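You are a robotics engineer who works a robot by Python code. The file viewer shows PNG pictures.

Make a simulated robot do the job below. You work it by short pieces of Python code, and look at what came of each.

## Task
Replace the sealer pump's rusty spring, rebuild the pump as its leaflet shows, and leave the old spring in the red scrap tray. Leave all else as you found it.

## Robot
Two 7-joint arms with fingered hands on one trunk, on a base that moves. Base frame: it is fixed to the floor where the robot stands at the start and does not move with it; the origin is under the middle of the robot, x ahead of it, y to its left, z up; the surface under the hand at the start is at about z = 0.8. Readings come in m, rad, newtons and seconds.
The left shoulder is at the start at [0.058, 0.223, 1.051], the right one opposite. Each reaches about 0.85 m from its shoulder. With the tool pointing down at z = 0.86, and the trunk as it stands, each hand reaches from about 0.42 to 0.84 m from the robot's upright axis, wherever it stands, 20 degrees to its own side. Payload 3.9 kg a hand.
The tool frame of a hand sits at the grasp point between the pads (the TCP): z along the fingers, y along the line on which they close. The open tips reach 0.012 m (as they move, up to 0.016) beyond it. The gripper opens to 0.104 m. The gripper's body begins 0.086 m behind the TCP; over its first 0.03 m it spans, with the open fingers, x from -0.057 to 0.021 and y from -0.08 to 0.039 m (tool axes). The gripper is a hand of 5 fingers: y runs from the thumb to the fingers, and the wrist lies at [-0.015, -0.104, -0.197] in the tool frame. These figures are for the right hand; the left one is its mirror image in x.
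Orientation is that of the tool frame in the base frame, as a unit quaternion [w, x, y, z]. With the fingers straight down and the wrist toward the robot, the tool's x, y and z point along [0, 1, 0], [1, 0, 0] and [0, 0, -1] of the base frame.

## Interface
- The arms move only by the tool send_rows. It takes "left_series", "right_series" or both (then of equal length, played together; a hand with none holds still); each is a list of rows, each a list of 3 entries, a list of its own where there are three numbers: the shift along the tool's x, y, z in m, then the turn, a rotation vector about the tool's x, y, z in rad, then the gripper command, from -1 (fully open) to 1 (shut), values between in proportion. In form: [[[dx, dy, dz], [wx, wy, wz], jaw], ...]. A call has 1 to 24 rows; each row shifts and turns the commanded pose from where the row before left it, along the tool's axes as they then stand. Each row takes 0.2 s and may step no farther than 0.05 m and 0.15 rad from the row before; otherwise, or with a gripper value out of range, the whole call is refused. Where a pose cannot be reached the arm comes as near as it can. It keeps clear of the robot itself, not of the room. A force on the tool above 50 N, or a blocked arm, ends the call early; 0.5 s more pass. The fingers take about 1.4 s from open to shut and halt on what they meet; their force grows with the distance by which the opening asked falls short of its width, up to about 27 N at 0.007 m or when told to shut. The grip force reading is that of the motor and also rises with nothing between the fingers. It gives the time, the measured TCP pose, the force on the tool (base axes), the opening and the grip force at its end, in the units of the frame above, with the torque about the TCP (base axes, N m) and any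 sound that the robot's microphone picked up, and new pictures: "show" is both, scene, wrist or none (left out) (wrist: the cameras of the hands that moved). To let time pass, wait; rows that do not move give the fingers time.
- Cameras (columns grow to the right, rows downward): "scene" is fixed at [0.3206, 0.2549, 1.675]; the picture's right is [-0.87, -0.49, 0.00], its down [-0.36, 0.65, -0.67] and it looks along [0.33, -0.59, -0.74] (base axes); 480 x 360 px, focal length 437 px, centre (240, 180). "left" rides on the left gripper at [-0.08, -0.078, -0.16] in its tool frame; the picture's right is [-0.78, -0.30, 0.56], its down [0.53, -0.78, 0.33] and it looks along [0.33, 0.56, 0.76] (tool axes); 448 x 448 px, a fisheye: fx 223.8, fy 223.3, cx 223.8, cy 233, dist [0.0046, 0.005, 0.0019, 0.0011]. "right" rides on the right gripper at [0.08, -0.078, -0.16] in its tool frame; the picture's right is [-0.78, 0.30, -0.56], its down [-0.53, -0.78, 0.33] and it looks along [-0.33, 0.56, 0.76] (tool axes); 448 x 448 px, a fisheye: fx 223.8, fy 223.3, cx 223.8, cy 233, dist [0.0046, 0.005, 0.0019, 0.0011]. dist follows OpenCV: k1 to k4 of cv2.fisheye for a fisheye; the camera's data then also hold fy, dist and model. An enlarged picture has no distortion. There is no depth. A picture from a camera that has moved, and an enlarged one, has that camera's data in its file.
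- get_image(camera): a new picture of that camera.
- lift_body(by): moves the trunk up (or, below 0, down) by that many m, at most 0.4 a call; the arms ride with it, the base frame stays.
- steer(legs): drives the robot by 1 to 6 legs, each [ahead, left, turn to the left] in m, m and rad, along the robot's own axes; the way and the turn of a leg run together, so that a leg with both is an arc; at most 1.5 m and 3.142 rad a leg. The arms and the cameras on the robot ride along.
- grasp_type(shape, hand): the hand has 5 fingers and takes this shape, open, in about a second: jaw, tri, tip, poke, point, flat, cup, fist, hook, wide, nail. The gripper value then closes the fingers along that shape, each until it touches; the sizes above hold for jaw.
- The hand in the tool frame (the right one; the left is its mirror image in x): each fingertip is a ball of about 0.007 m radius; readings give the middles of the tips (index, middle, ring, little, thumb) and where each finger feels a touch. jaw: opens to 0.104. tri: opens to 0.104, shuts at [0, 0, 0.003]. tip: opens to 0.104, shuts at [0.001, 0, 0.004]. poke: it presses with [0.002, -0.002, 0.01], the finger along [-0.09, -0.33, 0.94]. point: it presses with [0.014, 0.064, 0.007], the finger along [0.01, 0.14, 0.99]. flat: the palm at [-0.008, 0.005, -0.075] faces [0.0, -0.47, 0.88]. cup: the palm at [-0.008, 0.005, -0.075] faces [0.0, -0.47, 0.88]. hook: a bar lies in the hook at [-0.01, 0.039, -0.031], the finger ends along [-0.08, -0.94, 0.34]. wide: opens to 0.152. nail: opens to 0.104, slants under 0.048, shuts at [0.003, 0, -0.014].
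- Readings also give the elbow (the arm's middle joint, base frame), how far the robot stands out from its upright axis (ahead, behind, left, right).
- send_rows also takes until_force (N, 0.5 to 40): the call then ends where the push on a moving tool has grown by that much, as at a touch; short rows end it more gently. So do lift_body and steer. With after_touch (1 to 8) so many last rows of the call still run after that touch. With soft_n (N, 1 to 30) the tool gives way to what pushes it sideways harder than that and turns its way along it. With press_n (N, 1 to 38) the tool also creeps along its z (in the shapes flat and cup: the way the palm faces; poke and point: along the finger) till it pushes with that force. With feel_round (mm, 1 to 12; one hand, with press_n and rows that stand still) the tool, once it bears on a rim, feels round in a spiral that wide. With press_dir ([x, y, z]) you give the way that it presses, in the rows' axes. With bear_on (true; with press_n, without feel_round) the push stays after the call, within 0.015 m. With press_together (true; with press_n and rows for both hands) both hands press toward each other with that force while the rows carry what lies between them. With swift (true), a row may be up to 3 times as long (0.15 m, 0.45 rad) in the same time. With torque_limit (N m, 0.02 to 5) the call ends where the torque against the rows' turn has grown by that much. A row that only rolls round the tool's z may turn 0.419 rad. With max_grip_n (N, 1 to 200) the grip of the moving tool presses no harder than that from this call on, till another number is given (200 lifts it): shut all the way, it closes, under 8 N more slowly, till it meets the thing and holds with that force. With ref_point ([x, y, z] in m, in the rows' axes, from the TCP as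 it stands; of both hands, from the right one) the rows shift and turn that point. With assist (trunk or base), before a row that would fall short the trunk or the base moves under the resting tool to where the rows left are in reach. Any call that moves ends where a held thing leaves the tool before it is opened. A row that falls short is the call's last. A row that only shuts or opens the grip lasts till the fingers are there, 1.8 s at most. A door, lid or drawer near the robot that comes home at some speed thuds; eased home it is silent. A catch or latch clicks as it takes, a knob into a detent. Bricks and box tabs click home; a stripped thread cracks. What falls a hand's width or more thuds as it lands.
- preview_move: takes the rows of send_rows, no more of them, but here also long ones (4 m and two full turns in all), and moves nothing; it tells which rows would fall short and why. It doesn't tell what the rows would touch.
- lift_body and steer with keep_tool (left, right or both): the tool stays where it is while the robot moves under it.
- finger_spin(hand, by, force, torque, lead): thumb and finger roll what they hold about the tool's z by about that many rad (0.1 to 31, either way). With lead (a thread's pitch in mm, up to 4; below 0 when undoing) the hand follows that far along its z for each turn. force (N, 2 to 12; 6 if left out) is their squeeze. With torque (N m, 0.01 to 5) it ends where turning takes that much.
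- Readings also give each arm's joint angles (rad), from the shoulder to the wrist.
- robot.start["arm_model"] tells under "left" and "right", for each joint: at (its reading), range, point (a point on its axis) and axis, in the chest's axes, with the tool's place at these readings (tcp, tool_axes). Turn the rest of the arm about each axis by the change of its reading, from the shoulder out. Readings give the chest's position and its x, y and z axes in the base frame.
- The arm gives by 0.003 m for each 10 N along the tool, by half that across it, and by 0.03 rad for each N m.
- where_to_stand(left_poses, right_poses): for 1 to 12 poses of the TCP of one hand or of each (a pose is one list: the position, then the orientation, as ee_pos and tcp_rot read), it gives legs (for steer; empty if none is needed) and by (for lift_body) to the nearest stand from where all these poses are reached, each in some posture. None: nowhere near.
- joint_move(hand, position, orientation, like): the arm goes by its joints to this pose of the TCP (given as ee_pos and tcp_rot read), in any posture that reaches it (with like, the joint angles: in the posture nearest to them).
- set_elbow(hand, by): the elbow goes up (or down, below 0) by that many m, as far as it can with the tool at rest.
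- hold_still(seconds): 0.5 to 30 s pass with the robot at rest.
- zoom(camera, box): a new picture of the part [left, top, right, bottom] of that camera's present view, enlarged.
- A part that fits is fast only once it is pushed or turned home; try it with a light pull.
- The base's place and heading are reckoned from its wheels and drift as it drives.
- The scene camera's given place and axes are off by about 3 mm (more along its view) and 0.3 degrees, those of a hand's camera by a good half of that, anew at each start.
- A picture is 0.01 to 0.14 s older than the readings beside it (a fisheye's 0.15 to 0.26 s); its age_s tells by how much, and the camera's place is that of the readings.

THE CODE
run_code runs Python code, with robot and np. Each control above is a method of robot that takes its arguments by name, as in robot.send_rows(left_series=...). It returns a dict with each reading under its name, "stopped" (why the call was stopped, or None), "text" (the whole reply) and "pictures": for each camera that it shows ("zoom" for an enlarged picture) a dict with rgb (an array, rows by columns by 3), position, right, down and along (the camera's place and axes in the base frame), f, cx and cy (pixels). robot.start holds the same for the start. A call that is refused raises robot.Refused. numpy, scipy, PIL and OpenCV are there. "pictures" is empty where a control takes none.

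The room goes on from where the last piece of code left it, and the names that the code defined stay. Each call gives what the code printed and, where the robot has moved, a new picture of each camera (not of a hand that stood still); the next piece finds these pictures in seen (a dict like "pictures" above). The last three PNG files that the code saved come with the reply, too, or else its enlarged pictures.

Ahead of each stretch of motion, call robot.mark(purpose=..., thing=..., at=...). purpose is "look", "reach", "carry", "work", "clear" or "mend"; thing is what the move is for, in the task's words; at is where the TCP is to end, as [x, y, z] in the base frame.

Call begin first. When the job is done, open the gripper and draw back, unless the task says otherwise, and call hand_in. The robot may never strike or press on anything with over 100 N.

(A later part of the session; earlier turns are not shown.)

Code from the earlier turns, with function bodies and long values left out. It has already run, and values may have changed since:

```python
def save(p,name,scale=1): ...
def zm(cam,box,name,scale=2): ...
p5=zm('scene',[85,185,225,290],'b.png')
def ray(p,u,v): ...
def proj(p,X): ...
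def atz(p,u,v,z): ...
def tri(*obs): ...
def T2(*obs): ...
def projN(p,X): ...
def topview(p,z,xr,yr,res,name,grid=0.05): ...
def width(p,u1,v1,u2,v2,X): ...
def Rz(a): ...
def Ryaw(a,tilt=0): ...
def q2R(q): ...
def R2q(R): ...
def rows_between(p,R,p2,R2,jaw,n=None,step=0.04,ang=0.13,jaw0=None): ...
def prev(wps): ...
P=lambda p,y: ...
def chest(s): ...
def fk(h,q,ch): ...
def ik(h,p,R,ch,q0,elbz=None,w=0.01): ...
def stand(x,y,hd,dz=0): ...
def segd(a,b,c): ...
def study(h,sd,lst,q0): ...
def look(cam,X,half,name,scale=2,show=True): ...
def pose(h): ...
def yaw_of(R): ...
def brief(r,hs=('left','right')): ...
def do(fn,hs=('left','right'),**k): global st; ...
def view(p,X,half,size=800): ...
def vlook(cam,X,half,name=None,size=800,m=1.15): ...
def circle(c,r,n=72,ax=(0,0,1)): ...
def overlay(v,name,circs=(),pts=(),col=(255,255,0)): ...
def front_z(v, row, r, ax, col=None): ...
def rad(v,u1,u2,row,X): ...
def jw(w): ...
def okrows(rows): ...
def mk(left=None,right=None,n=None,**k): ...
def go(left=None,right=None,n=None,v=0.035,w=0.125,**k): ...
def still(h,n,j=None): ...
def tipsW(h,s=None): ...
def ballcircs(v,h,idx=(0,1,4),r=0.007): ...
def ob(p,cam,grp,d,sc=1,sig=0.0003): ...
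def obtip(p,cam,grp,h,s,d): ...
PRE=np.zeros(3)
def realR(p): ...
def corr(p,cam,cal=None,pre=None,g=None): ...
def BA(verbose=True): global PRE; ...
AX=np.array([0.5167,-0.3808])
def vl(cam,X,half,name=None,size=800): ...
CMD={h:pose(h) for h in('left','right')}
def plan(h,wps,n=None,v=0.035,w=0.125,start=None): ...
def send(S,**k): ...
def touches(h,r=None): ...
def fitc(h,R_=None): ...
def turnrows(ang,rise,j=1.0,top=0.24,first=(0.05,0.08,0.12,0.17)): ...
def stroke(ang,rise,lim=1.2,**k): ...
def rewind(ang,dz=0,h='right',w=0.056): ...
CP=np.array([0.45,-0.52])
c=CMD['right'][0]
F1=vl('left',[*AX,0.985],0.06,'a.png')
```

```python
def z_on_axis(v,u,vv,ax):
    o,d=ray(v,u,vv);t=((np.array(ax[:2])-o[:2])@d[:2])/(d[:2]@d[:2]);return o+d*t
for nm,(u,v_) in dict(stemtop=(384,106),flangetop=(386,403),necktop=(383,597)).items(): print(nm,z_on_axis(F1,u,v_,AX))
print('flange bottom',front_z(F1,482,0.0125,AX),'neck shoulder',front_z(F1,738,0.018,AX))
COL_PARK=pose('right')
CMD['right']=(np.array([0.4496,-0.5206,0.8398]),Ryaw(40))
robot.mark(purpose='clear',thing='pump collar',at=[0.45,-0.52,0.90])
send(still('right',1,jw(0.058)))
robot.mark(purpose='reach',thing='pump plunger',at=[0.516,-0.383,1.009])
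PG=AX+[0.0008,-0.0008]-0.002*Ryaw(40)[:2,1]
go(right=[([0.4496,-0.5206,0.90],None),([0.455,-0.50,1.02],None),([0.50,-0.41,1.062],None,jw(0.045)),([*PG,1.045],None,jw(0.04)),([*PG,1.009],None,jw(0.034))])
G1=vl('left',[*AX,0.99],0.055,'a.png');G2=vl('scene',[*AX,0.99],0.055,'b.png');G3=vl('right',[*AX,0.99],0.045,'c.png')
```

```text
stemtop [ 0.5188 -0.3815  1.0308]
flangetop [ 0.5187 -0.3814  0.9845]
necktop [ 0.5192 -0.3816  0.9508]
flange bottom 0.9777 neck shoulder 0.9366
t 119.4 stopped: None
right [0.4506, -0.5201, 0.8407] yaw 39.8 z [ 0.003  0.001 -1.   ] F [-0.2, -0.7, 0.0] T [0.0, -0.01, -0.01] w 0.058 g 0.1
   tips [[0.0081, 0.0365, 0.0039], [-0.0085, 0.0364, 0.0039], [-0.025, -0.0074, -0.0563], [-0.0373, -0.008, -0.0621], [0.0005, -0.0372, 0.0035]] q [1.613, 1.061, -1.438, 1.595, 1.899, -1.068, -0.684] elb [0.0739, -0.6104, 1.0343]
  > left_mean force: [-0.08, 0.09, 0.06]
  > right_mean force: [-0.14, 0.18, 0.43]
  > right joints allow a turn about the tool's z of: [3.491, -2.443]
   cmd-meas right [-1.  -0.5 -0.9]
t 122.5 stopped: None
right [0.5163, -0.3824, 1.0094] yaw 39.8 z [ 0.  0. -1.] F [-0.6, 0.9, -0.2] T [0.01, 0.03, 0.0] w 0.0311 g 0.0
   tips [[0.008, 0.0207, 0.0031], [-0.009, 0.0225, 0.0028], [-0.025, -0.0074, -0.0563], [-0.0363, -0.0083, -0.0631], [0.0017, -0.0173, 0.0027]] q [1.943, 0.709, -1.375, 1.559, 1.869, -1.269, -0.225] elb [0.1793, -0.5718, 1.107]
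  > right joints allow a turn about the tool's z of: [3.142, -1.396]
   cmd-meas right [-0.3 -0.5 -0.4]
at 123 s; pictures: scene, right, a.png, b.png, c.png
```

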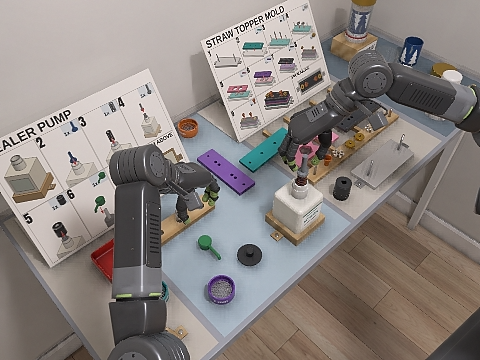

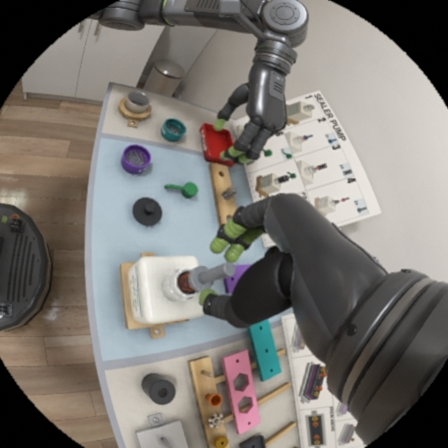

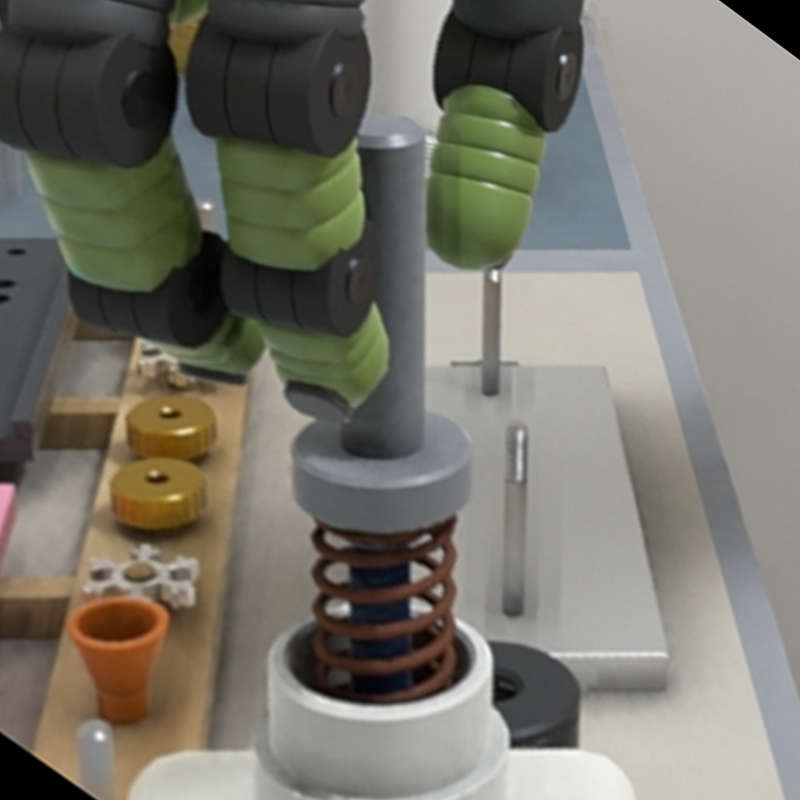

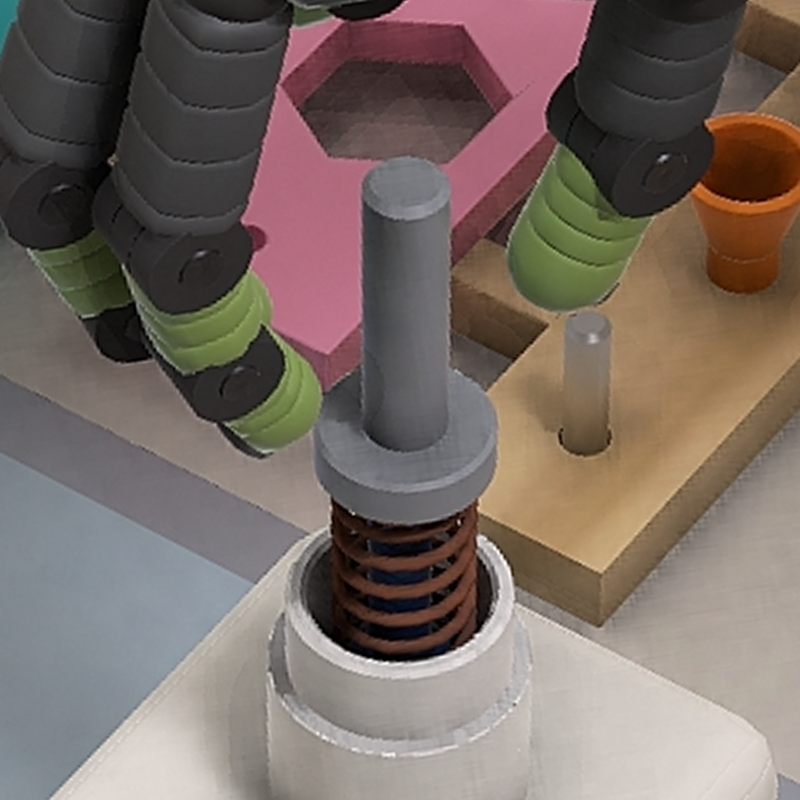

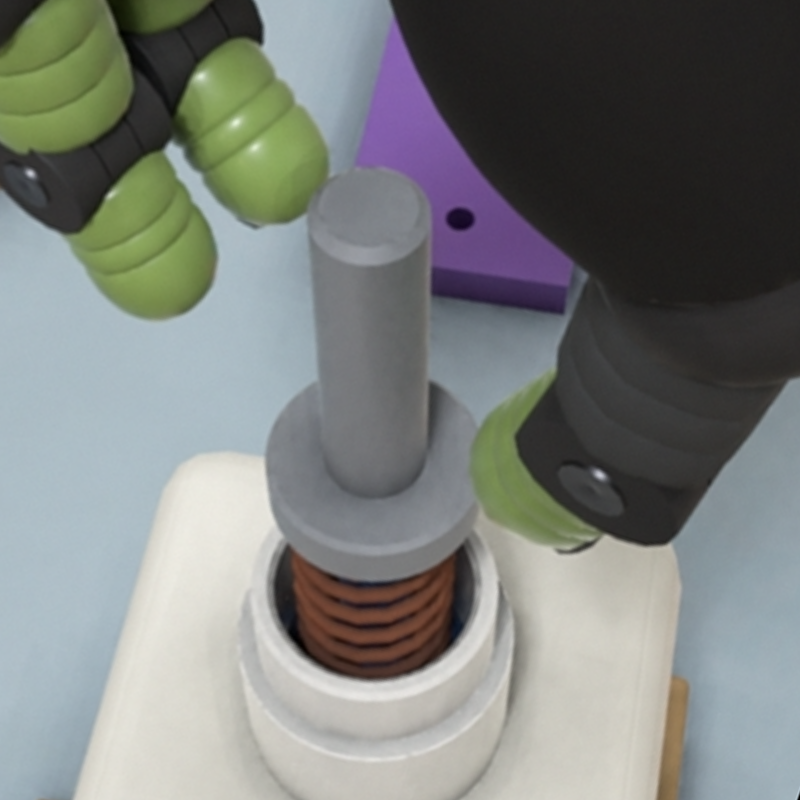

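```python
def relxy(h,views,z):
    # views: (view, {tip:(u,v)}, column of the upright axis at height z)
    T=tipsW(h);A=[];b=[]
    for v,d,col in views:
        sh=np.mean([np.array(uv)-projN(v,T[i]) for i,uv in d.items()],0) if d else np.zeros(2)
        print('  shift',np.round(sh,1),[np.round(np.array(uv)-projN(v,T[i])) for i,uv in d.items()])
        row=projN(v,np.array([*pose(h)[0][:2],z]))[1]
        o,dd=ray(v,col-sh[0],row);n=np.array([dd[1],-dd[0]]);n/=np.linalg.norm(n);A.append(n);b.append(n@o[:2])
    x=np.linalg.lstsq(np.array(A),np.array(b),rcond=None)[0];print('  res mm',np.round((np.array(A)@x-b)*1000,1))
    p,R=pose(h);print('  xy',x,'tool',R.T@(np.r_[x,z]-p));return x
relxy('right',[(G3,{0:(158,262),1:(272,168),4:(535,480)},372),(G2,{0:(276,402),4:(560,260)},405),(G1,{4:(478,220),0:(337,355)},383)],1.006)
```

```text
shift [-36.9  25.9] [array([-66.,   7.]), array([-50.,  13.]), array([ 6., 58.])]
  shift [10.4 -4.5] [array([-11.,  12.]), array([ 32., -21.])]
  shift [-12.7 -10. ] [array([  3., -27.]), array([-28.,   7.])]
  res mm [-0.2  0.3 -0.3]
  xy [ 0.5174 -0.3816] tool [-0.0001  0.0013  0.0034]
at 123 s; pictures: none, as the robot has not moved
```

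```python
send(still('right',1,1.0),max_grip_n=8)
G1=vl('left',[*AX,0.99],0.055,'a.png');G2=vl('scene',[*AX,0.99],0.055,'b.png');G3=vl('right',[*AX,0.99],0.045,'c.png')
```

```text
t 124.8 stopped: None
right [0.5155, -0.3829, 1.0103] yaw 39.8 z [ 0.003  0.001 -1.   ] F [0.0, 0.0, 0.9] T [-0.01, -0.01, -0.01] w 0.0031 g 7.3
   tips [[0.0091, 0.0071, 0.0041], [-0.0079, 0.0089, 0.0042], [-0.0253, -0.0072, -0.0621], [-0.0359, -0.007, -0.0684], [-0.0001, -0.0103, 0.0024]] q [1.941, 0.712, -1.374, 1.562, 1.868, -1.267, -0.225] elb [0.1787, -0.57, 1.1076]
  > left_mean force: [0.19, -0.03, 0.15]
  > right_mean force: [0.07, -0.04, 0.25]
  > right_touch: [[0.0035, 0.0043, 0.004], [-0.0054, 0.0061, 0.004], -, -, [-0.0001, -0.0035, 0.0025]]
  > right joints allow a turn about the tool's z of: [3.316, -1.396]
   cmd-meas right [ 0.5  0.  -1.3]
at 125 s; pictures: scene, right, a.png, b.png, c.png
```

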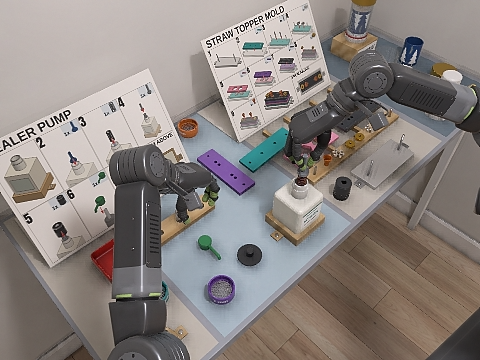

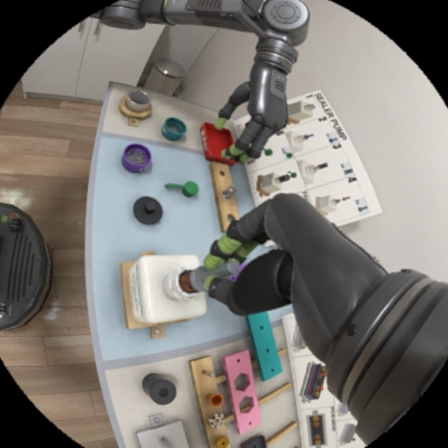

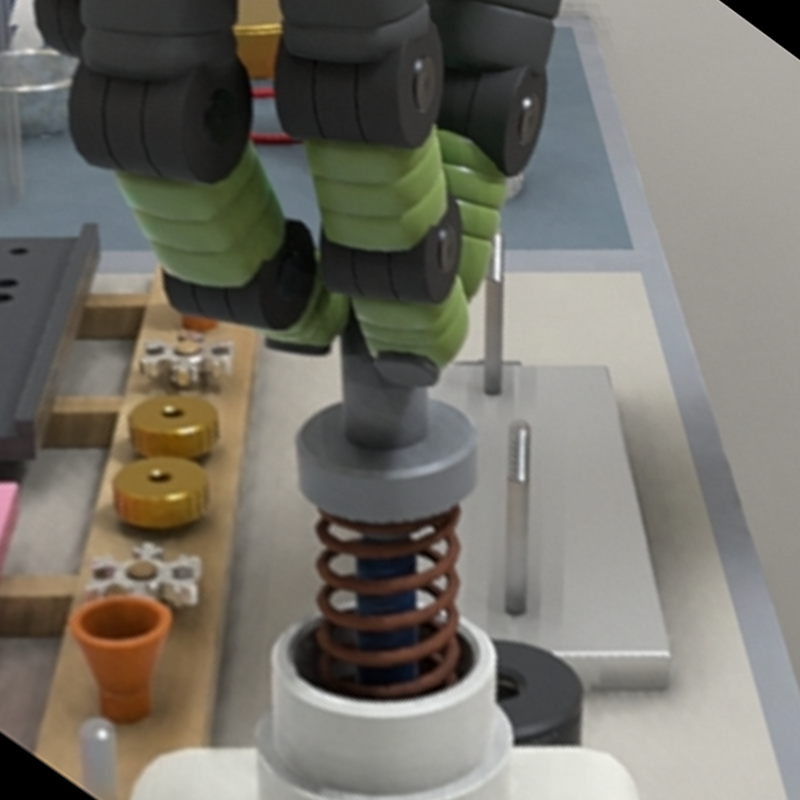

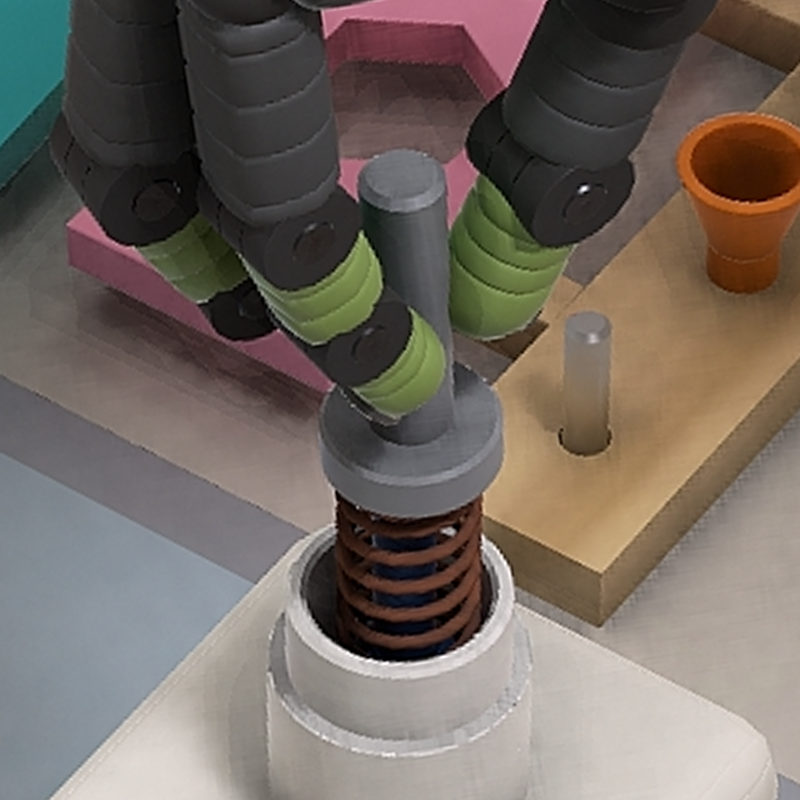

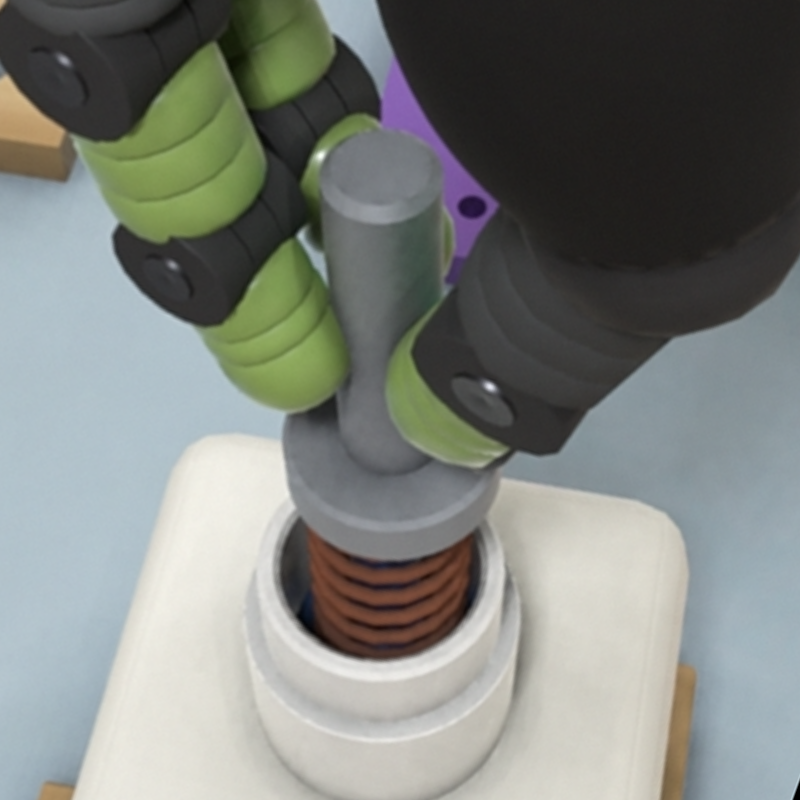

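```python
PL_IN=CMD['right']
robot.mark(purpose='carry',thing='pump plunger',at=[0.516,-0.383,1.04])
go(right=[(CMD['right'][0]+[0,0,0.03],None)],v=0.006)
G1=vl('left',[*AX,1.0],0.055,'a.png');G2=vl('scene',[*AX,1.0],0.055,'b.png');G3=vl('right',[*AX,1.0],0.045,'c.png')
```

```text
t 126.5 stopped: None
right [0.5147, -0.3826, 1.0389] yaw 39.8 z [ 0.  0. -1.] F [0.5, 0.4, 1.0] T [0.0, 0.04, -0.01] w 0.0047 g 8.2
   tips [[0.0091, 0.0071, 0.0041], [-0.0085, 0.0084, 0.0048], [-0.0253, -0.0044, -0.0668], [-0.0366, -0.0055, -0.0699], [0.0003, -0.009, 0.0018]] q [2.007, 0.688, -1.374, 1.508, 1.911, -1.316, -0.229] elb [0.1807, -0.5652, 1.1271]
  > right_touch: [[0.005, 0.0046, 0.0047], [-0.005, 0.0068, 0.0027], -, -, [-0.0002, -0.0036, 0.002]]
  > right joints allow a turn about the tool's z of: [3.142, -1.222]
   cmd-meas right [ 1.3 -0.3  0.1]
at 127 s; pictures: scene, right, a.png, b.png, c.png
```

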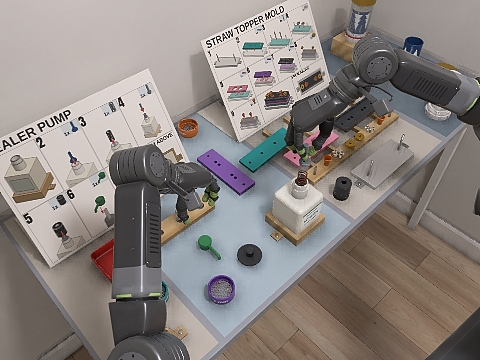

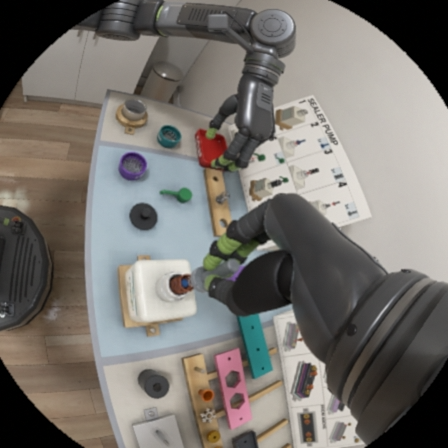

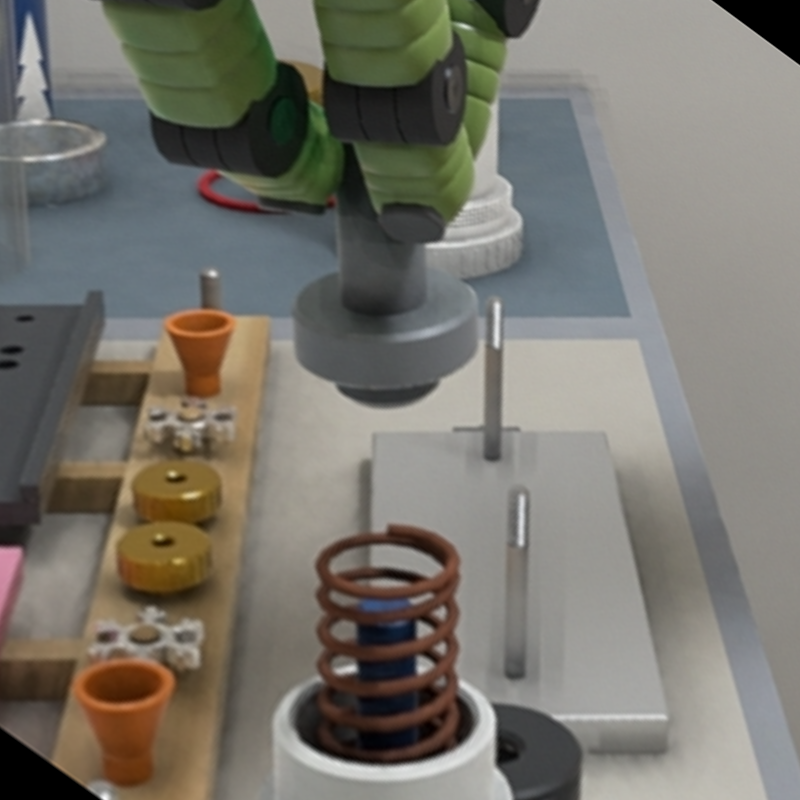

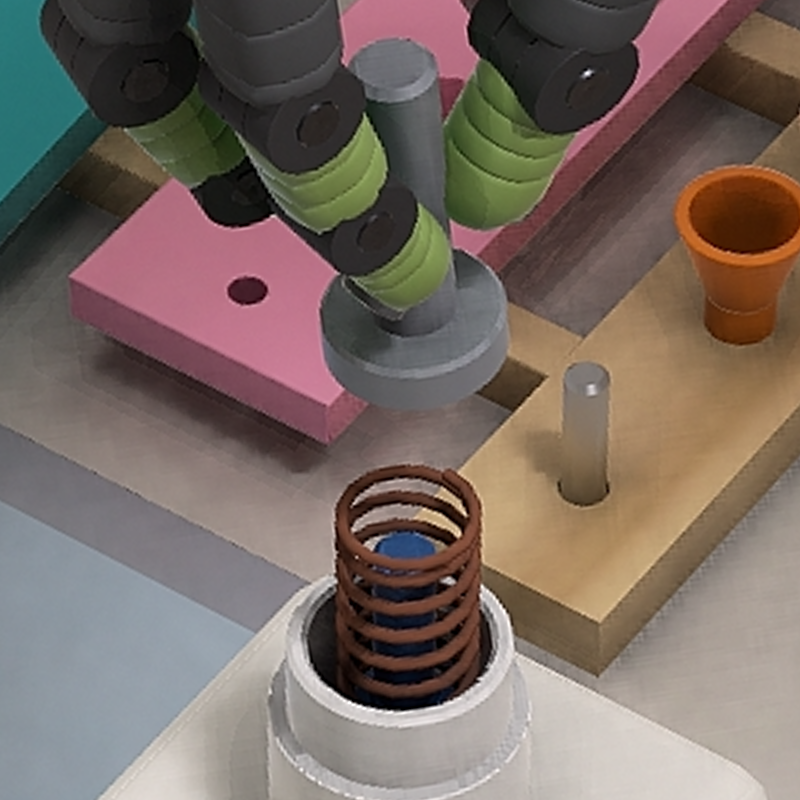

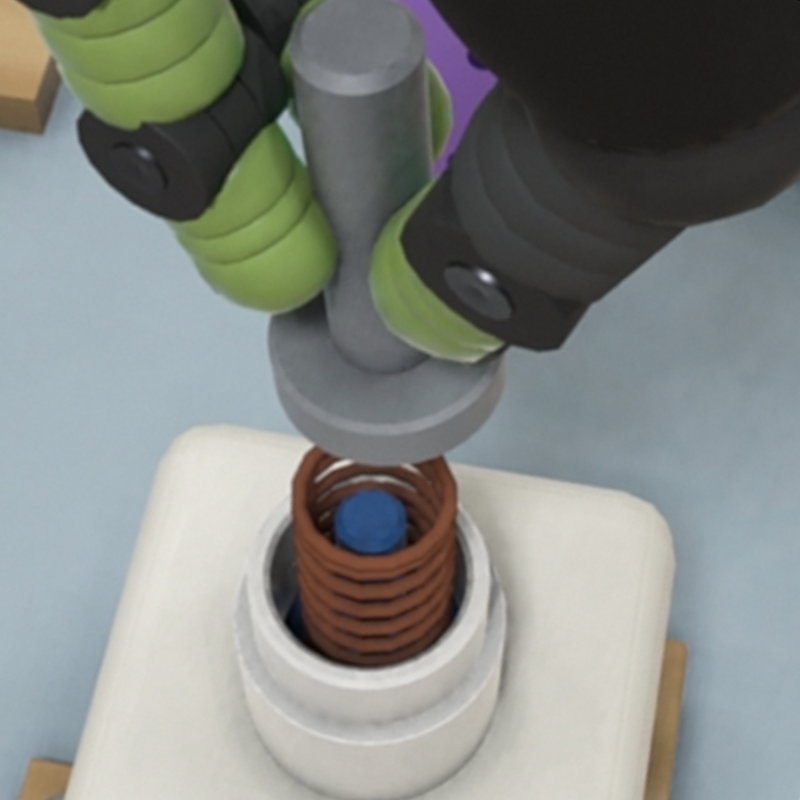

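```python
print('spring top',tri((G1,388,563),(G2,408,517),(G3,374,505)),z_on_axis(G1,388,563,AX),z_on_axis(G2,408,517,AX))
CMD['left']=(np.array([0.67,-0.195,0.96]),Ryaw(-100))
robot.mark(purpose='reach',thing='rusty spring',at=[0.517,-0.38,0.972])
SG=AX+[0.0003,-0.0005]-0.001*Ryaw(-90)[:2,1]
go(left=[([0.60,-0.28,1.02],Ryaw(-95),jw(0.046)),([*SG,1.005],Ryaw(-90),jw(0.042)),([*SG,0.972],None,jw(0.04))],right=[([0.46,-0.46,1.04],None),([0.41,-0.52,1.02],None)])
send(still('left',1))
H1=vl('left',[*AX,0.965],0.045,'a.png');H2=vl('scene',[*AX,0.965],0.055,'b.png');H3=vl('right',[*AX,0.965],0.055,'c.png')
```

```text
spring top (array([ 0.5167, -0.3793,  0.9762]), [0.0021523630463529692, 0.0020679427095460856, 0.0020410123404761152]) [ 0.5183 -0.3813  0.975 ] [ 0.5156 -0.3811  0.9766]
t 129.1 stopped: None
left [0.5128, -0.3825, 0.9721] yaw -89.9 z [ 0.004  0.    -1.   ] F [0.1, -0.4, 0.1] T [0.01, 0.02, 0.0] w 0.0404 g 0.0
   tips [[-0.009, 0.0261, 0.0038], [0.0083, 0.0277, 0.0039], [0.0256, -0.007, -0.0548], [0.0358, -0.0088, -0.0619], [0.0, -0.0276, 0.0023]] q [1.698, 0.096, -1.107, 1.319, 1.386, -1.358, 0.024] elb [0.5149, 0.0036, 1.0468]
right [0.4086, -0.5204, 1.021] yaw 39.9 z [ 0.  0. -1.] F [1.1, -0.7, 0.3] T [0.01, -0.01, 0.0] w 0.0047 g 7.9
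   tips [[0.0091, 0.0071, 0.0041], [-0.0092, 0.0092, 0.0036], [-0.0253, -0.0044, -0.0668], [-0.0366, -0.0055, -0.0699], [0.0003, -0.009, 0.0018]] q [1.922, 1.086, -1.285, 1.592, 2.007, -1.457, -0.517] elb [0.0642, -0.6097, 1.0919]
  > right_touch: [[0.0052, 0.0034, 0.0035], [-0.0049, 0.0059, 0.0046], -, -, [0.0002, -0.0039, 0.0029]]
  > left joints allow a turn about the tool's z of: [1.047, -2.094]
  > right joints allow a turn about the tool's z of: [3.665, -1.571]
   cmd-meas left [ 4.2  2.2 -0.1]
   cmd-meas right [ 1.4  0.4 -1. ]
t 129.4 stopped: None
left [0.5128, -0.3826, 0.9721] yaw -90.0 z [ 0.002  0.    -1.   ] F [-1.4, 0.1, 0.5] T [-0.01, 0.02, 0.03] w 0.0404 g 0.1
   tips [[-0.009, 0.0261, 0.0038], [0.0083, 0.0277, 0.0039], [0.0256, -0.007, -0.0548], [0.0358, -0.0088, -0.0619], [0.0, -0.0276, 0.0023]] q [1.698, 0.096, -1.107, 1.319, 1.388, -1.356, 0.024] elb [0.5149, 0.0036, 1.0468]
  > left_mean force: [-0.3, -0.51, -0.38]
  > right_mean force: [0.25, 0.71, 0.28]
  > right_touch: [[0.0052, 0.004, 0.0043], [-0.0054, 0.0066, 0.0042], -, -, [-0.0004, -0.0043, 0.0032]]
  > left joints allow a turn about the tool's z of: [1.047, -2.094]
   cmd-meas left [ 4.2  2.3 -0.1]
at 129 s; pictures: scene, right, left, a.png, b.png, c.png
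```

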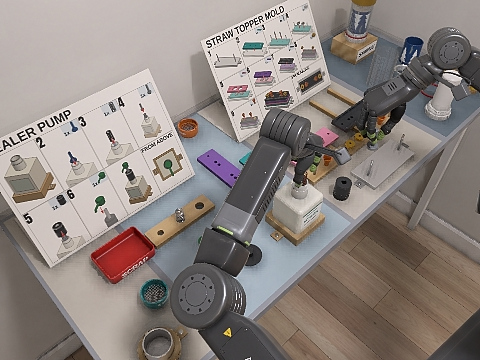

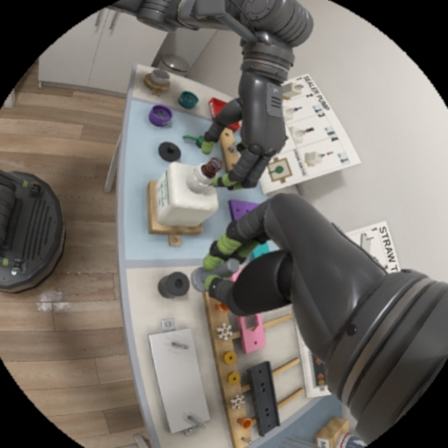

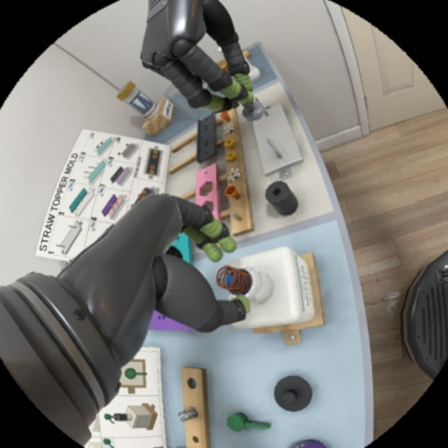

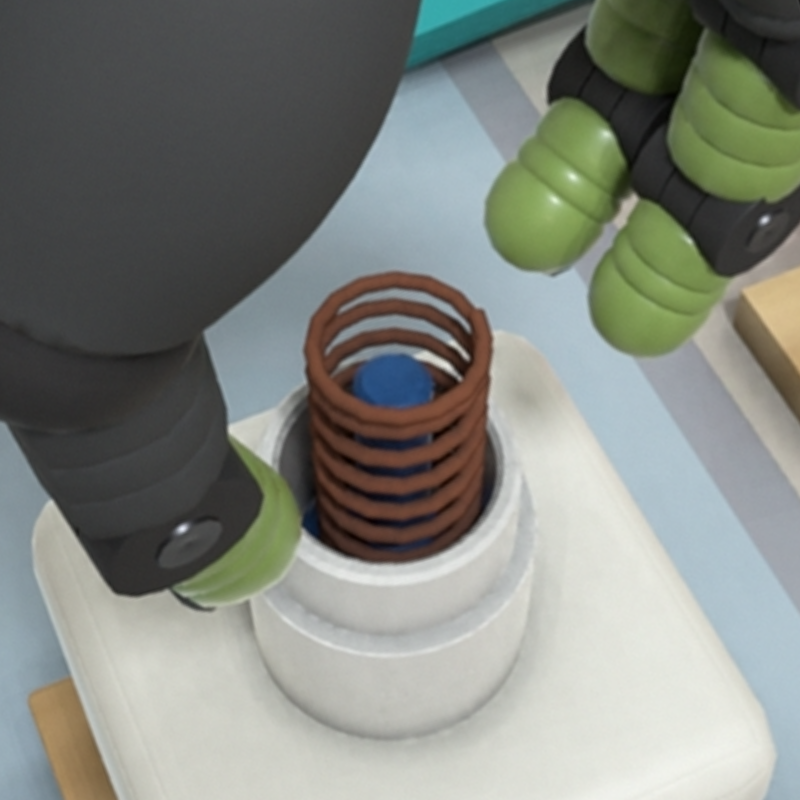

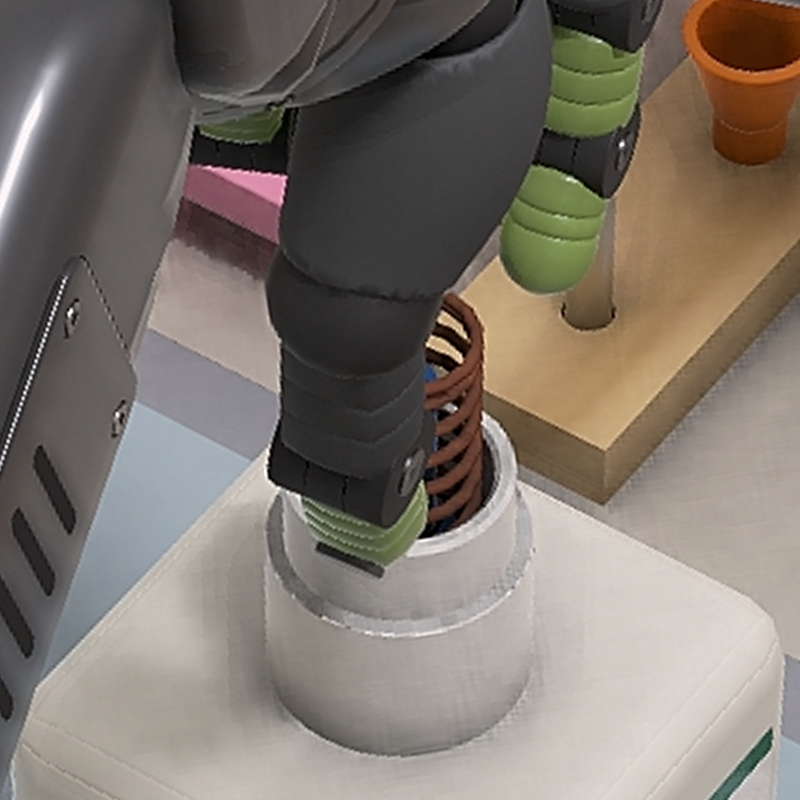

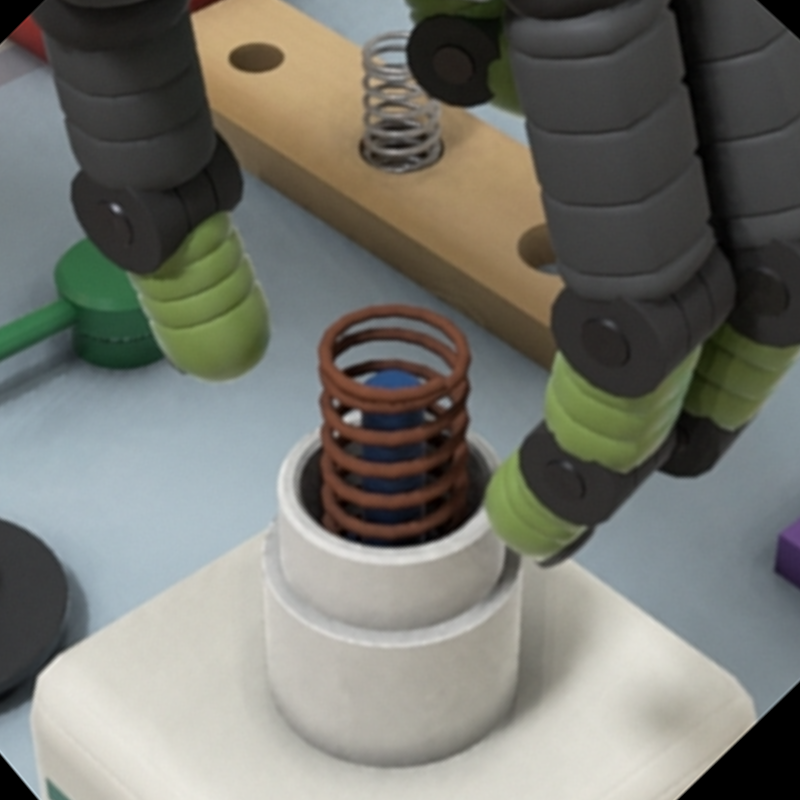

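```python
x=relxy('left',[(H1,{0:(648,298),1:(546,213),4:(236,537)},399),(H2,{0:(551,246),4:(372,510)},408),(H3,{4:(216,328),0:(538,505)},395)],0.968)
```

```text
shift [-9.6 -9.1] [array([-10., -19.]), array([-14.,  -9.]), array([-5.,  1.])]
  shift [  2.3 -12.1] [array([  3., -18.]), array([ 1., -6.])]
  shift [-4.7 -2. ] [array([-9., -2.]), array([-0., -3.])]
  res mm [-0.1  0.1  0.1]
  xy [ 0.5159 -0.3813] tool [ 0.0031 -0.0013  0.0041]
at 129 s; pictures: none, as the robot has not moved
```

```python
CMD['left']=(pose('left')[0],Ryaw(-90))
send({'left_series':[[[0.0015,-0.0011,0],[0,0,0],jw(0.036)],[[0.0015,-0.0011,0],[0,0,0],jw(0.032)],[[0,0,0],[0,0,0],1.0]]},max_grip_n=6)
fitc('left')
H1=vl('left',[*AX,0.965],0.045,'a.png');H3=vl('right',[*AX,0.965],0.055,'c.png')
```

```text
t 131.6 stopped: None
left [0.5162, -0.3796, 0.9741] yaw -90.0 z [ 0.002  0.    -1.   ] F [-0.6, -0.1, 0.2] T [0.0, 0.01, -0.01] w 0.0152 g 6.5
   tips [[-0.0086, 0.0136, 0.0042], [0.0078, 0.0154, 0.0044], [0.0252, -0.0072, -0.0592], [0.0348, -0.0081, -0.0657], [0.0005, -0.0157, 0.0028]] q [1.696, 0.103, -1.103, 1.319, 1.391, -1.36, 0.017] elb [0.512, 0.0048, 1.0454]
  > left_touch: [[-0.0054, 0.0102, 0.0033], [0.0056, 0.0095, 0.004], -, -, [-0.0015, -0.0095, 0.0034]]
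  > right_touch: [[0.0052, 0.0041, 0.004], [-0.0052, 0.0062, 0.0042], -, -, [-0.0005, -0.0037, 0.0028]]
  > left joints allow a turn about the tool's z of: [1.047, -2.094]
   cmd-meas left [-0.4 -0.8 -2. ]
  centre tool [-0.0005  0.0009] r 0.0105 base [ 0.5157 -0.3805  0.9741]
  centre tool [0.0011 0.0006] r 0.0163 base [ 0.5173 -0.3802  0.9741]
at 132 s; pictures: scene, left, a.png, c.png
```

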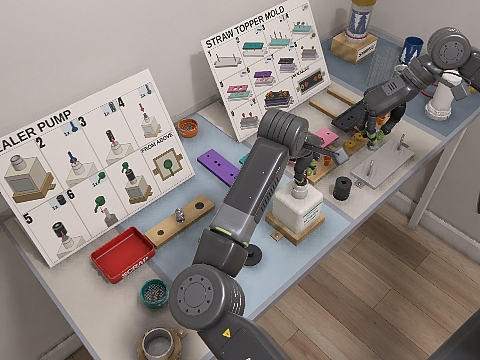

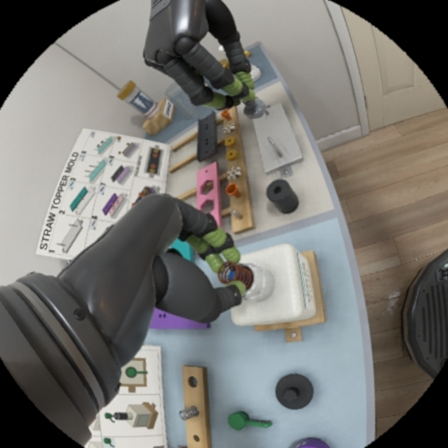

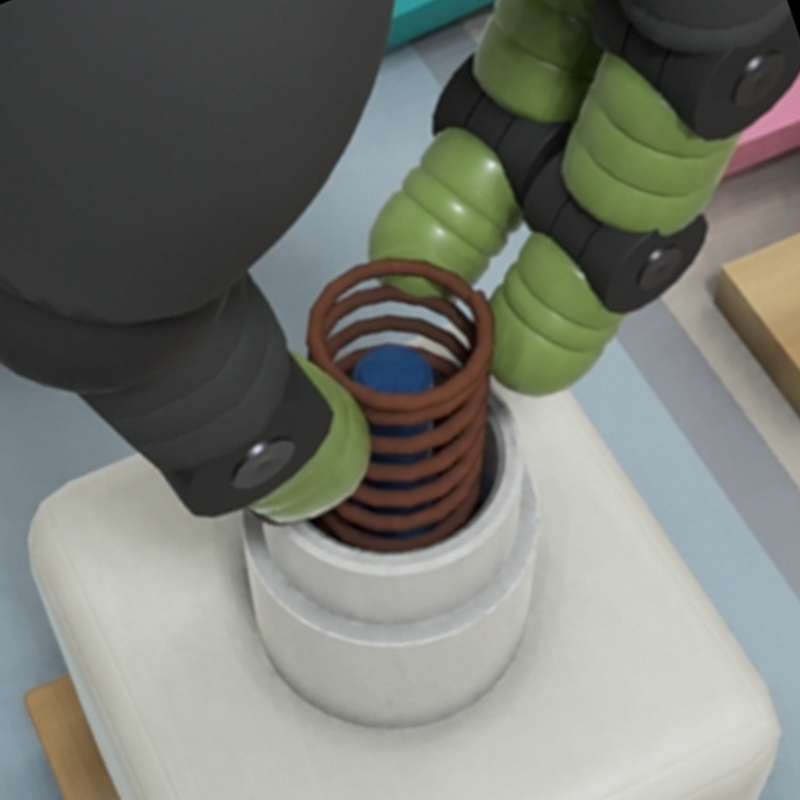

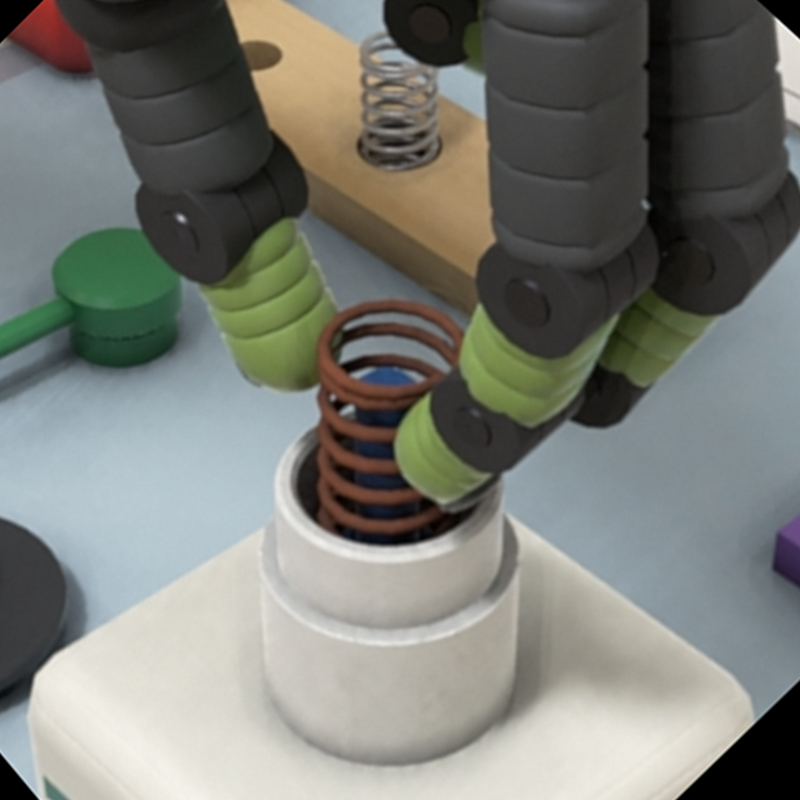

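```python
SPR_IN=(CMD['left'][0].copy(),pose('left')[0])
robot.mark(purpose='carry',thing='rusty spring',at=[0.815,-0.098,0.84])
go(left=[(CMD['left'][0]+[0,0,0.052],None)],v=0.009)
H1=vl('left',[*AX,0.97],0.04,'a.png');H3=vl('right',[*AX,0.98],0.055,'c.png')
T1=vl('scene',[0.82,-0.098,0.81],0.09,'b.png')
p5c=corr(p5,'scene',pre=PRE)
cs=[atz(p5c,u/2,v/2,0.826) for u,v in[(45,480),(325,284),(478,425),(185,645)]];print(cs,np.mean(cs,0))
```

```text
t 133.6 stopped: None
left [0.5165, -0.3787, 1.0242] yaw -90.0 z [ 0.002  0.    -1.   ] F [0.0, 0.1, -1.0] T [-0.01, 0.01, -0.01] w 0.0147 g 5.8
   tips [[-0.0086, 0.0136, 0.0042], [0.0078, 0.0154, 0.0044], [0.0251, -0.0048, -0.0659], [0.0376, -0.0046, -0.0699], [0.0005, -0.0157, 0.0028]] q [1.785, 0.07, -1.052, 1.241, 1.436, -1.433, -0.003] elb [0.5115, -0.0056, 1.0782]
  > left_touch: [[-0.0057, 0.0103, 0.0034], [0.0055, 0.0095, 0.005], -, -, [-0.0001, -0.0089, 0.0032]]
  > right_touch: [[0.0032, 0.0038, 0.0041], [-0.0051, 0.0055, 0.0045], -, -, [-0.0002, -0.0043, 0.0029]]
  > left joints allow a turn about the tool's z of: [0.873, -1.92]
   cmd-meas left [-0.7 -1.7 -0.1]
[array([ 0.8715, -0.0539,  0.826 ]), array([ 0.8415, -0.1617,  0.826 ]), array([ 0.7605, -0.141 ,  0.826 ]), array([ 0.7914, -0.0294,  0.826 ])] [ 0.8162 -0.0965  0.826 ]
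at 134 s; pictures: scene, left, a.png, c.png, b.png
```

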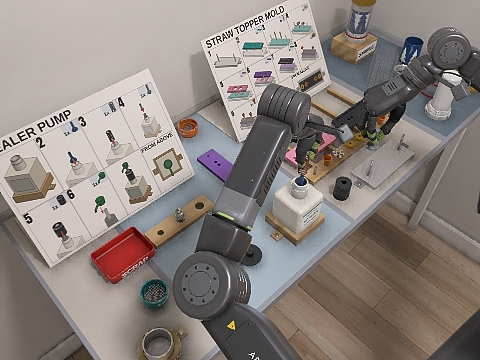

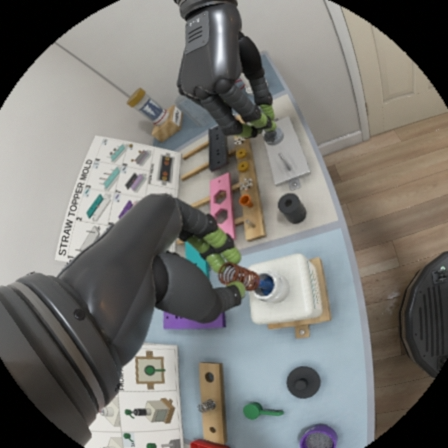

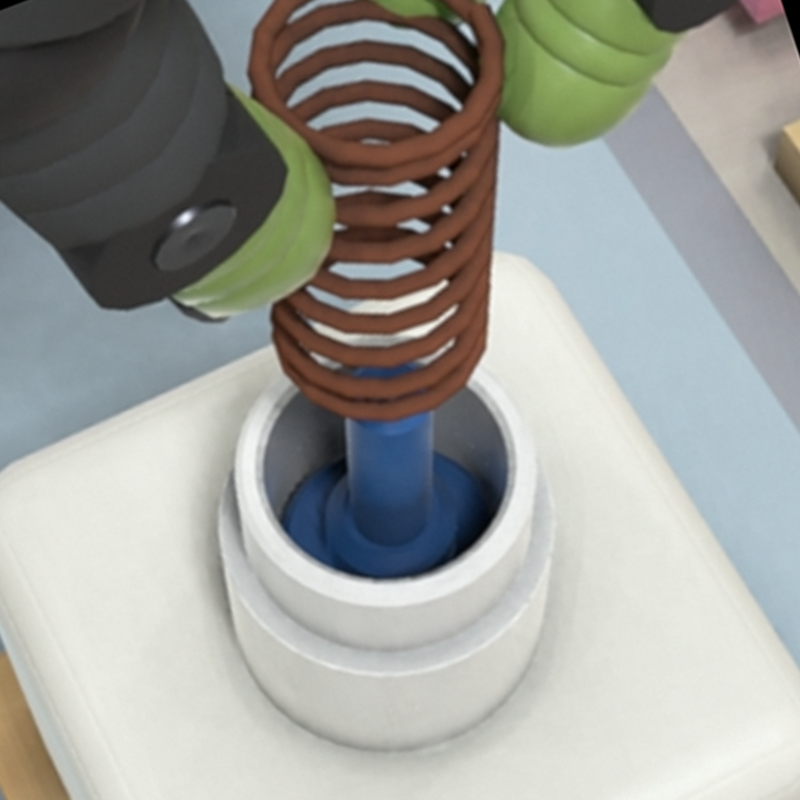

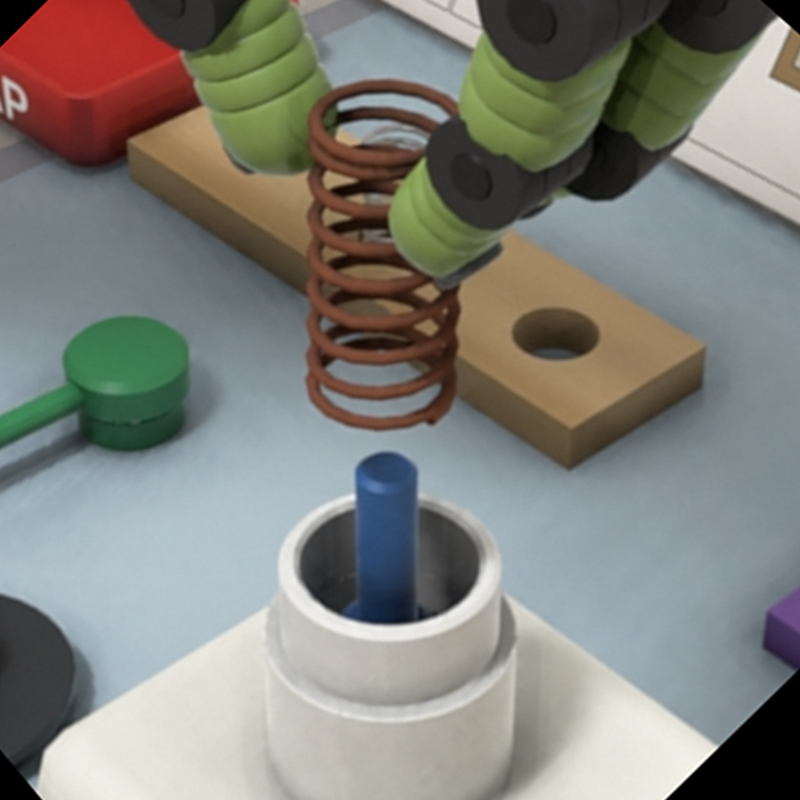

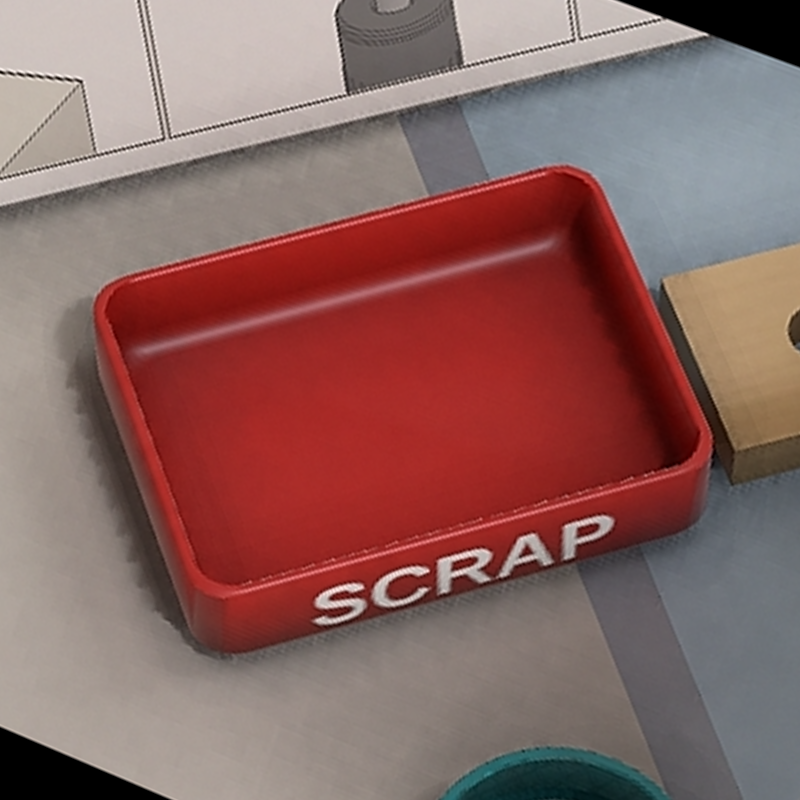

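```python
TR=np.array([0.814,-0.097])
CMD['left']=(pose('left')[0],Ryaw(-90))
go(left=[([0.60,-0.30,1.02],Ryaw(-78)),([0.78,-0.125,0.94],Ryaw(-48)),([*TR,0.89],Ryaw(-45)),([*TR,0.855],None)])
send({'left_series':[[[0,0,0.002],[0,0,0],1.0]]*9},until_force=2.0)
H1=vl('left',[*TR,0.82],0.07,'a.png');H2=vl('left',[0.76,-0.2435,0.83],0.05,'b.png')
```

```text
t 137.6 stopped: None
left [0.8154, -0.0976, 0.8539] yaw -44.8 z [ 0.  0. -1.] F [0.8, -0.2, 0.0] T [-0.02, 0.0, 0.01] w 0.0147 g 5.8
   tips [[-0.0079, 0.014, 0.0042], [0.0088, 0.0145, 0.0037], [0.0251, -0.0048, -0.0659], [0.0376, -0.0046, -0.0699], [0.0005, -0.0157, 0.0028]] q [1.484, 0.653, -1.068, 1.098, 1.236, -1.133, -0.007] elb [0.5237, 0.1831, 0.9971]
  > left_touch: [[-0.006, 0.0095, 0.0043], [0.0069, 0.0091, 0.0043], -, -, [0.0001, -0.0099, 0.0031]]
  > right_touch: [[0.0042, 0.0041, 0.0041], [-0.0048, 0.0059, 0.0045], -, -, [-0.0005, -0.0042, 0.0027]]
  > left joints allow a turn about the tool's z of: [0.698, -1.92]
   cmd-meas left [-1.4  0.6  1.1]
t 139.7 stopped: stopped in row 8 (left hand): the force on the tool changed by as much as was asked; the commanded pose now lies on the row's line, as far along as the tool got
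left [0.8145, -0.0983, 0.846] yaw -44.8 z [ 0.001 -0.002 -1.   ] F [1.0, -0.9, 0.8] T [0.01, -0.03, 0.02] w 0.015 g 5.6
   tips [[-0.0079, 0.014, 0.0042], [0.0088, 0.0145, 0.0037], [0.0251, -0.0048, -0.0659], [0.0376, -0.0046, -0.0699], [0.0013, -0.0144, 0.0035]] q [1.468, 0.651, -1.066, 1.096, 1.229, -1.119, -0.009] elb [0.5227, 0.1842, 0.9928]
  > left_touch: [[-0.006, 0.0094, 0.0035], [0.0079, 0.0088, 0.0039], -, -, [0.0016, -0.0103, 0.0031]]
  > right_touch: [[0.0043, 0.0043, 0.0033], [-0.005, 0.0058, 0.0049], -, -, [0.0003, -0.0032, 0.0026]]
  > left joints allow a turn about the tool's z of: [0.698, -1.92]
  > stopped in row 8 (left hand): the force on the tool changed by as much as was asked; the commanded pose now lies on the row's line, as far along as the tool got
   cmd-meas left [0. 0. 0.]
at 140 s; pictures: scene, left, a.png, b.png
```

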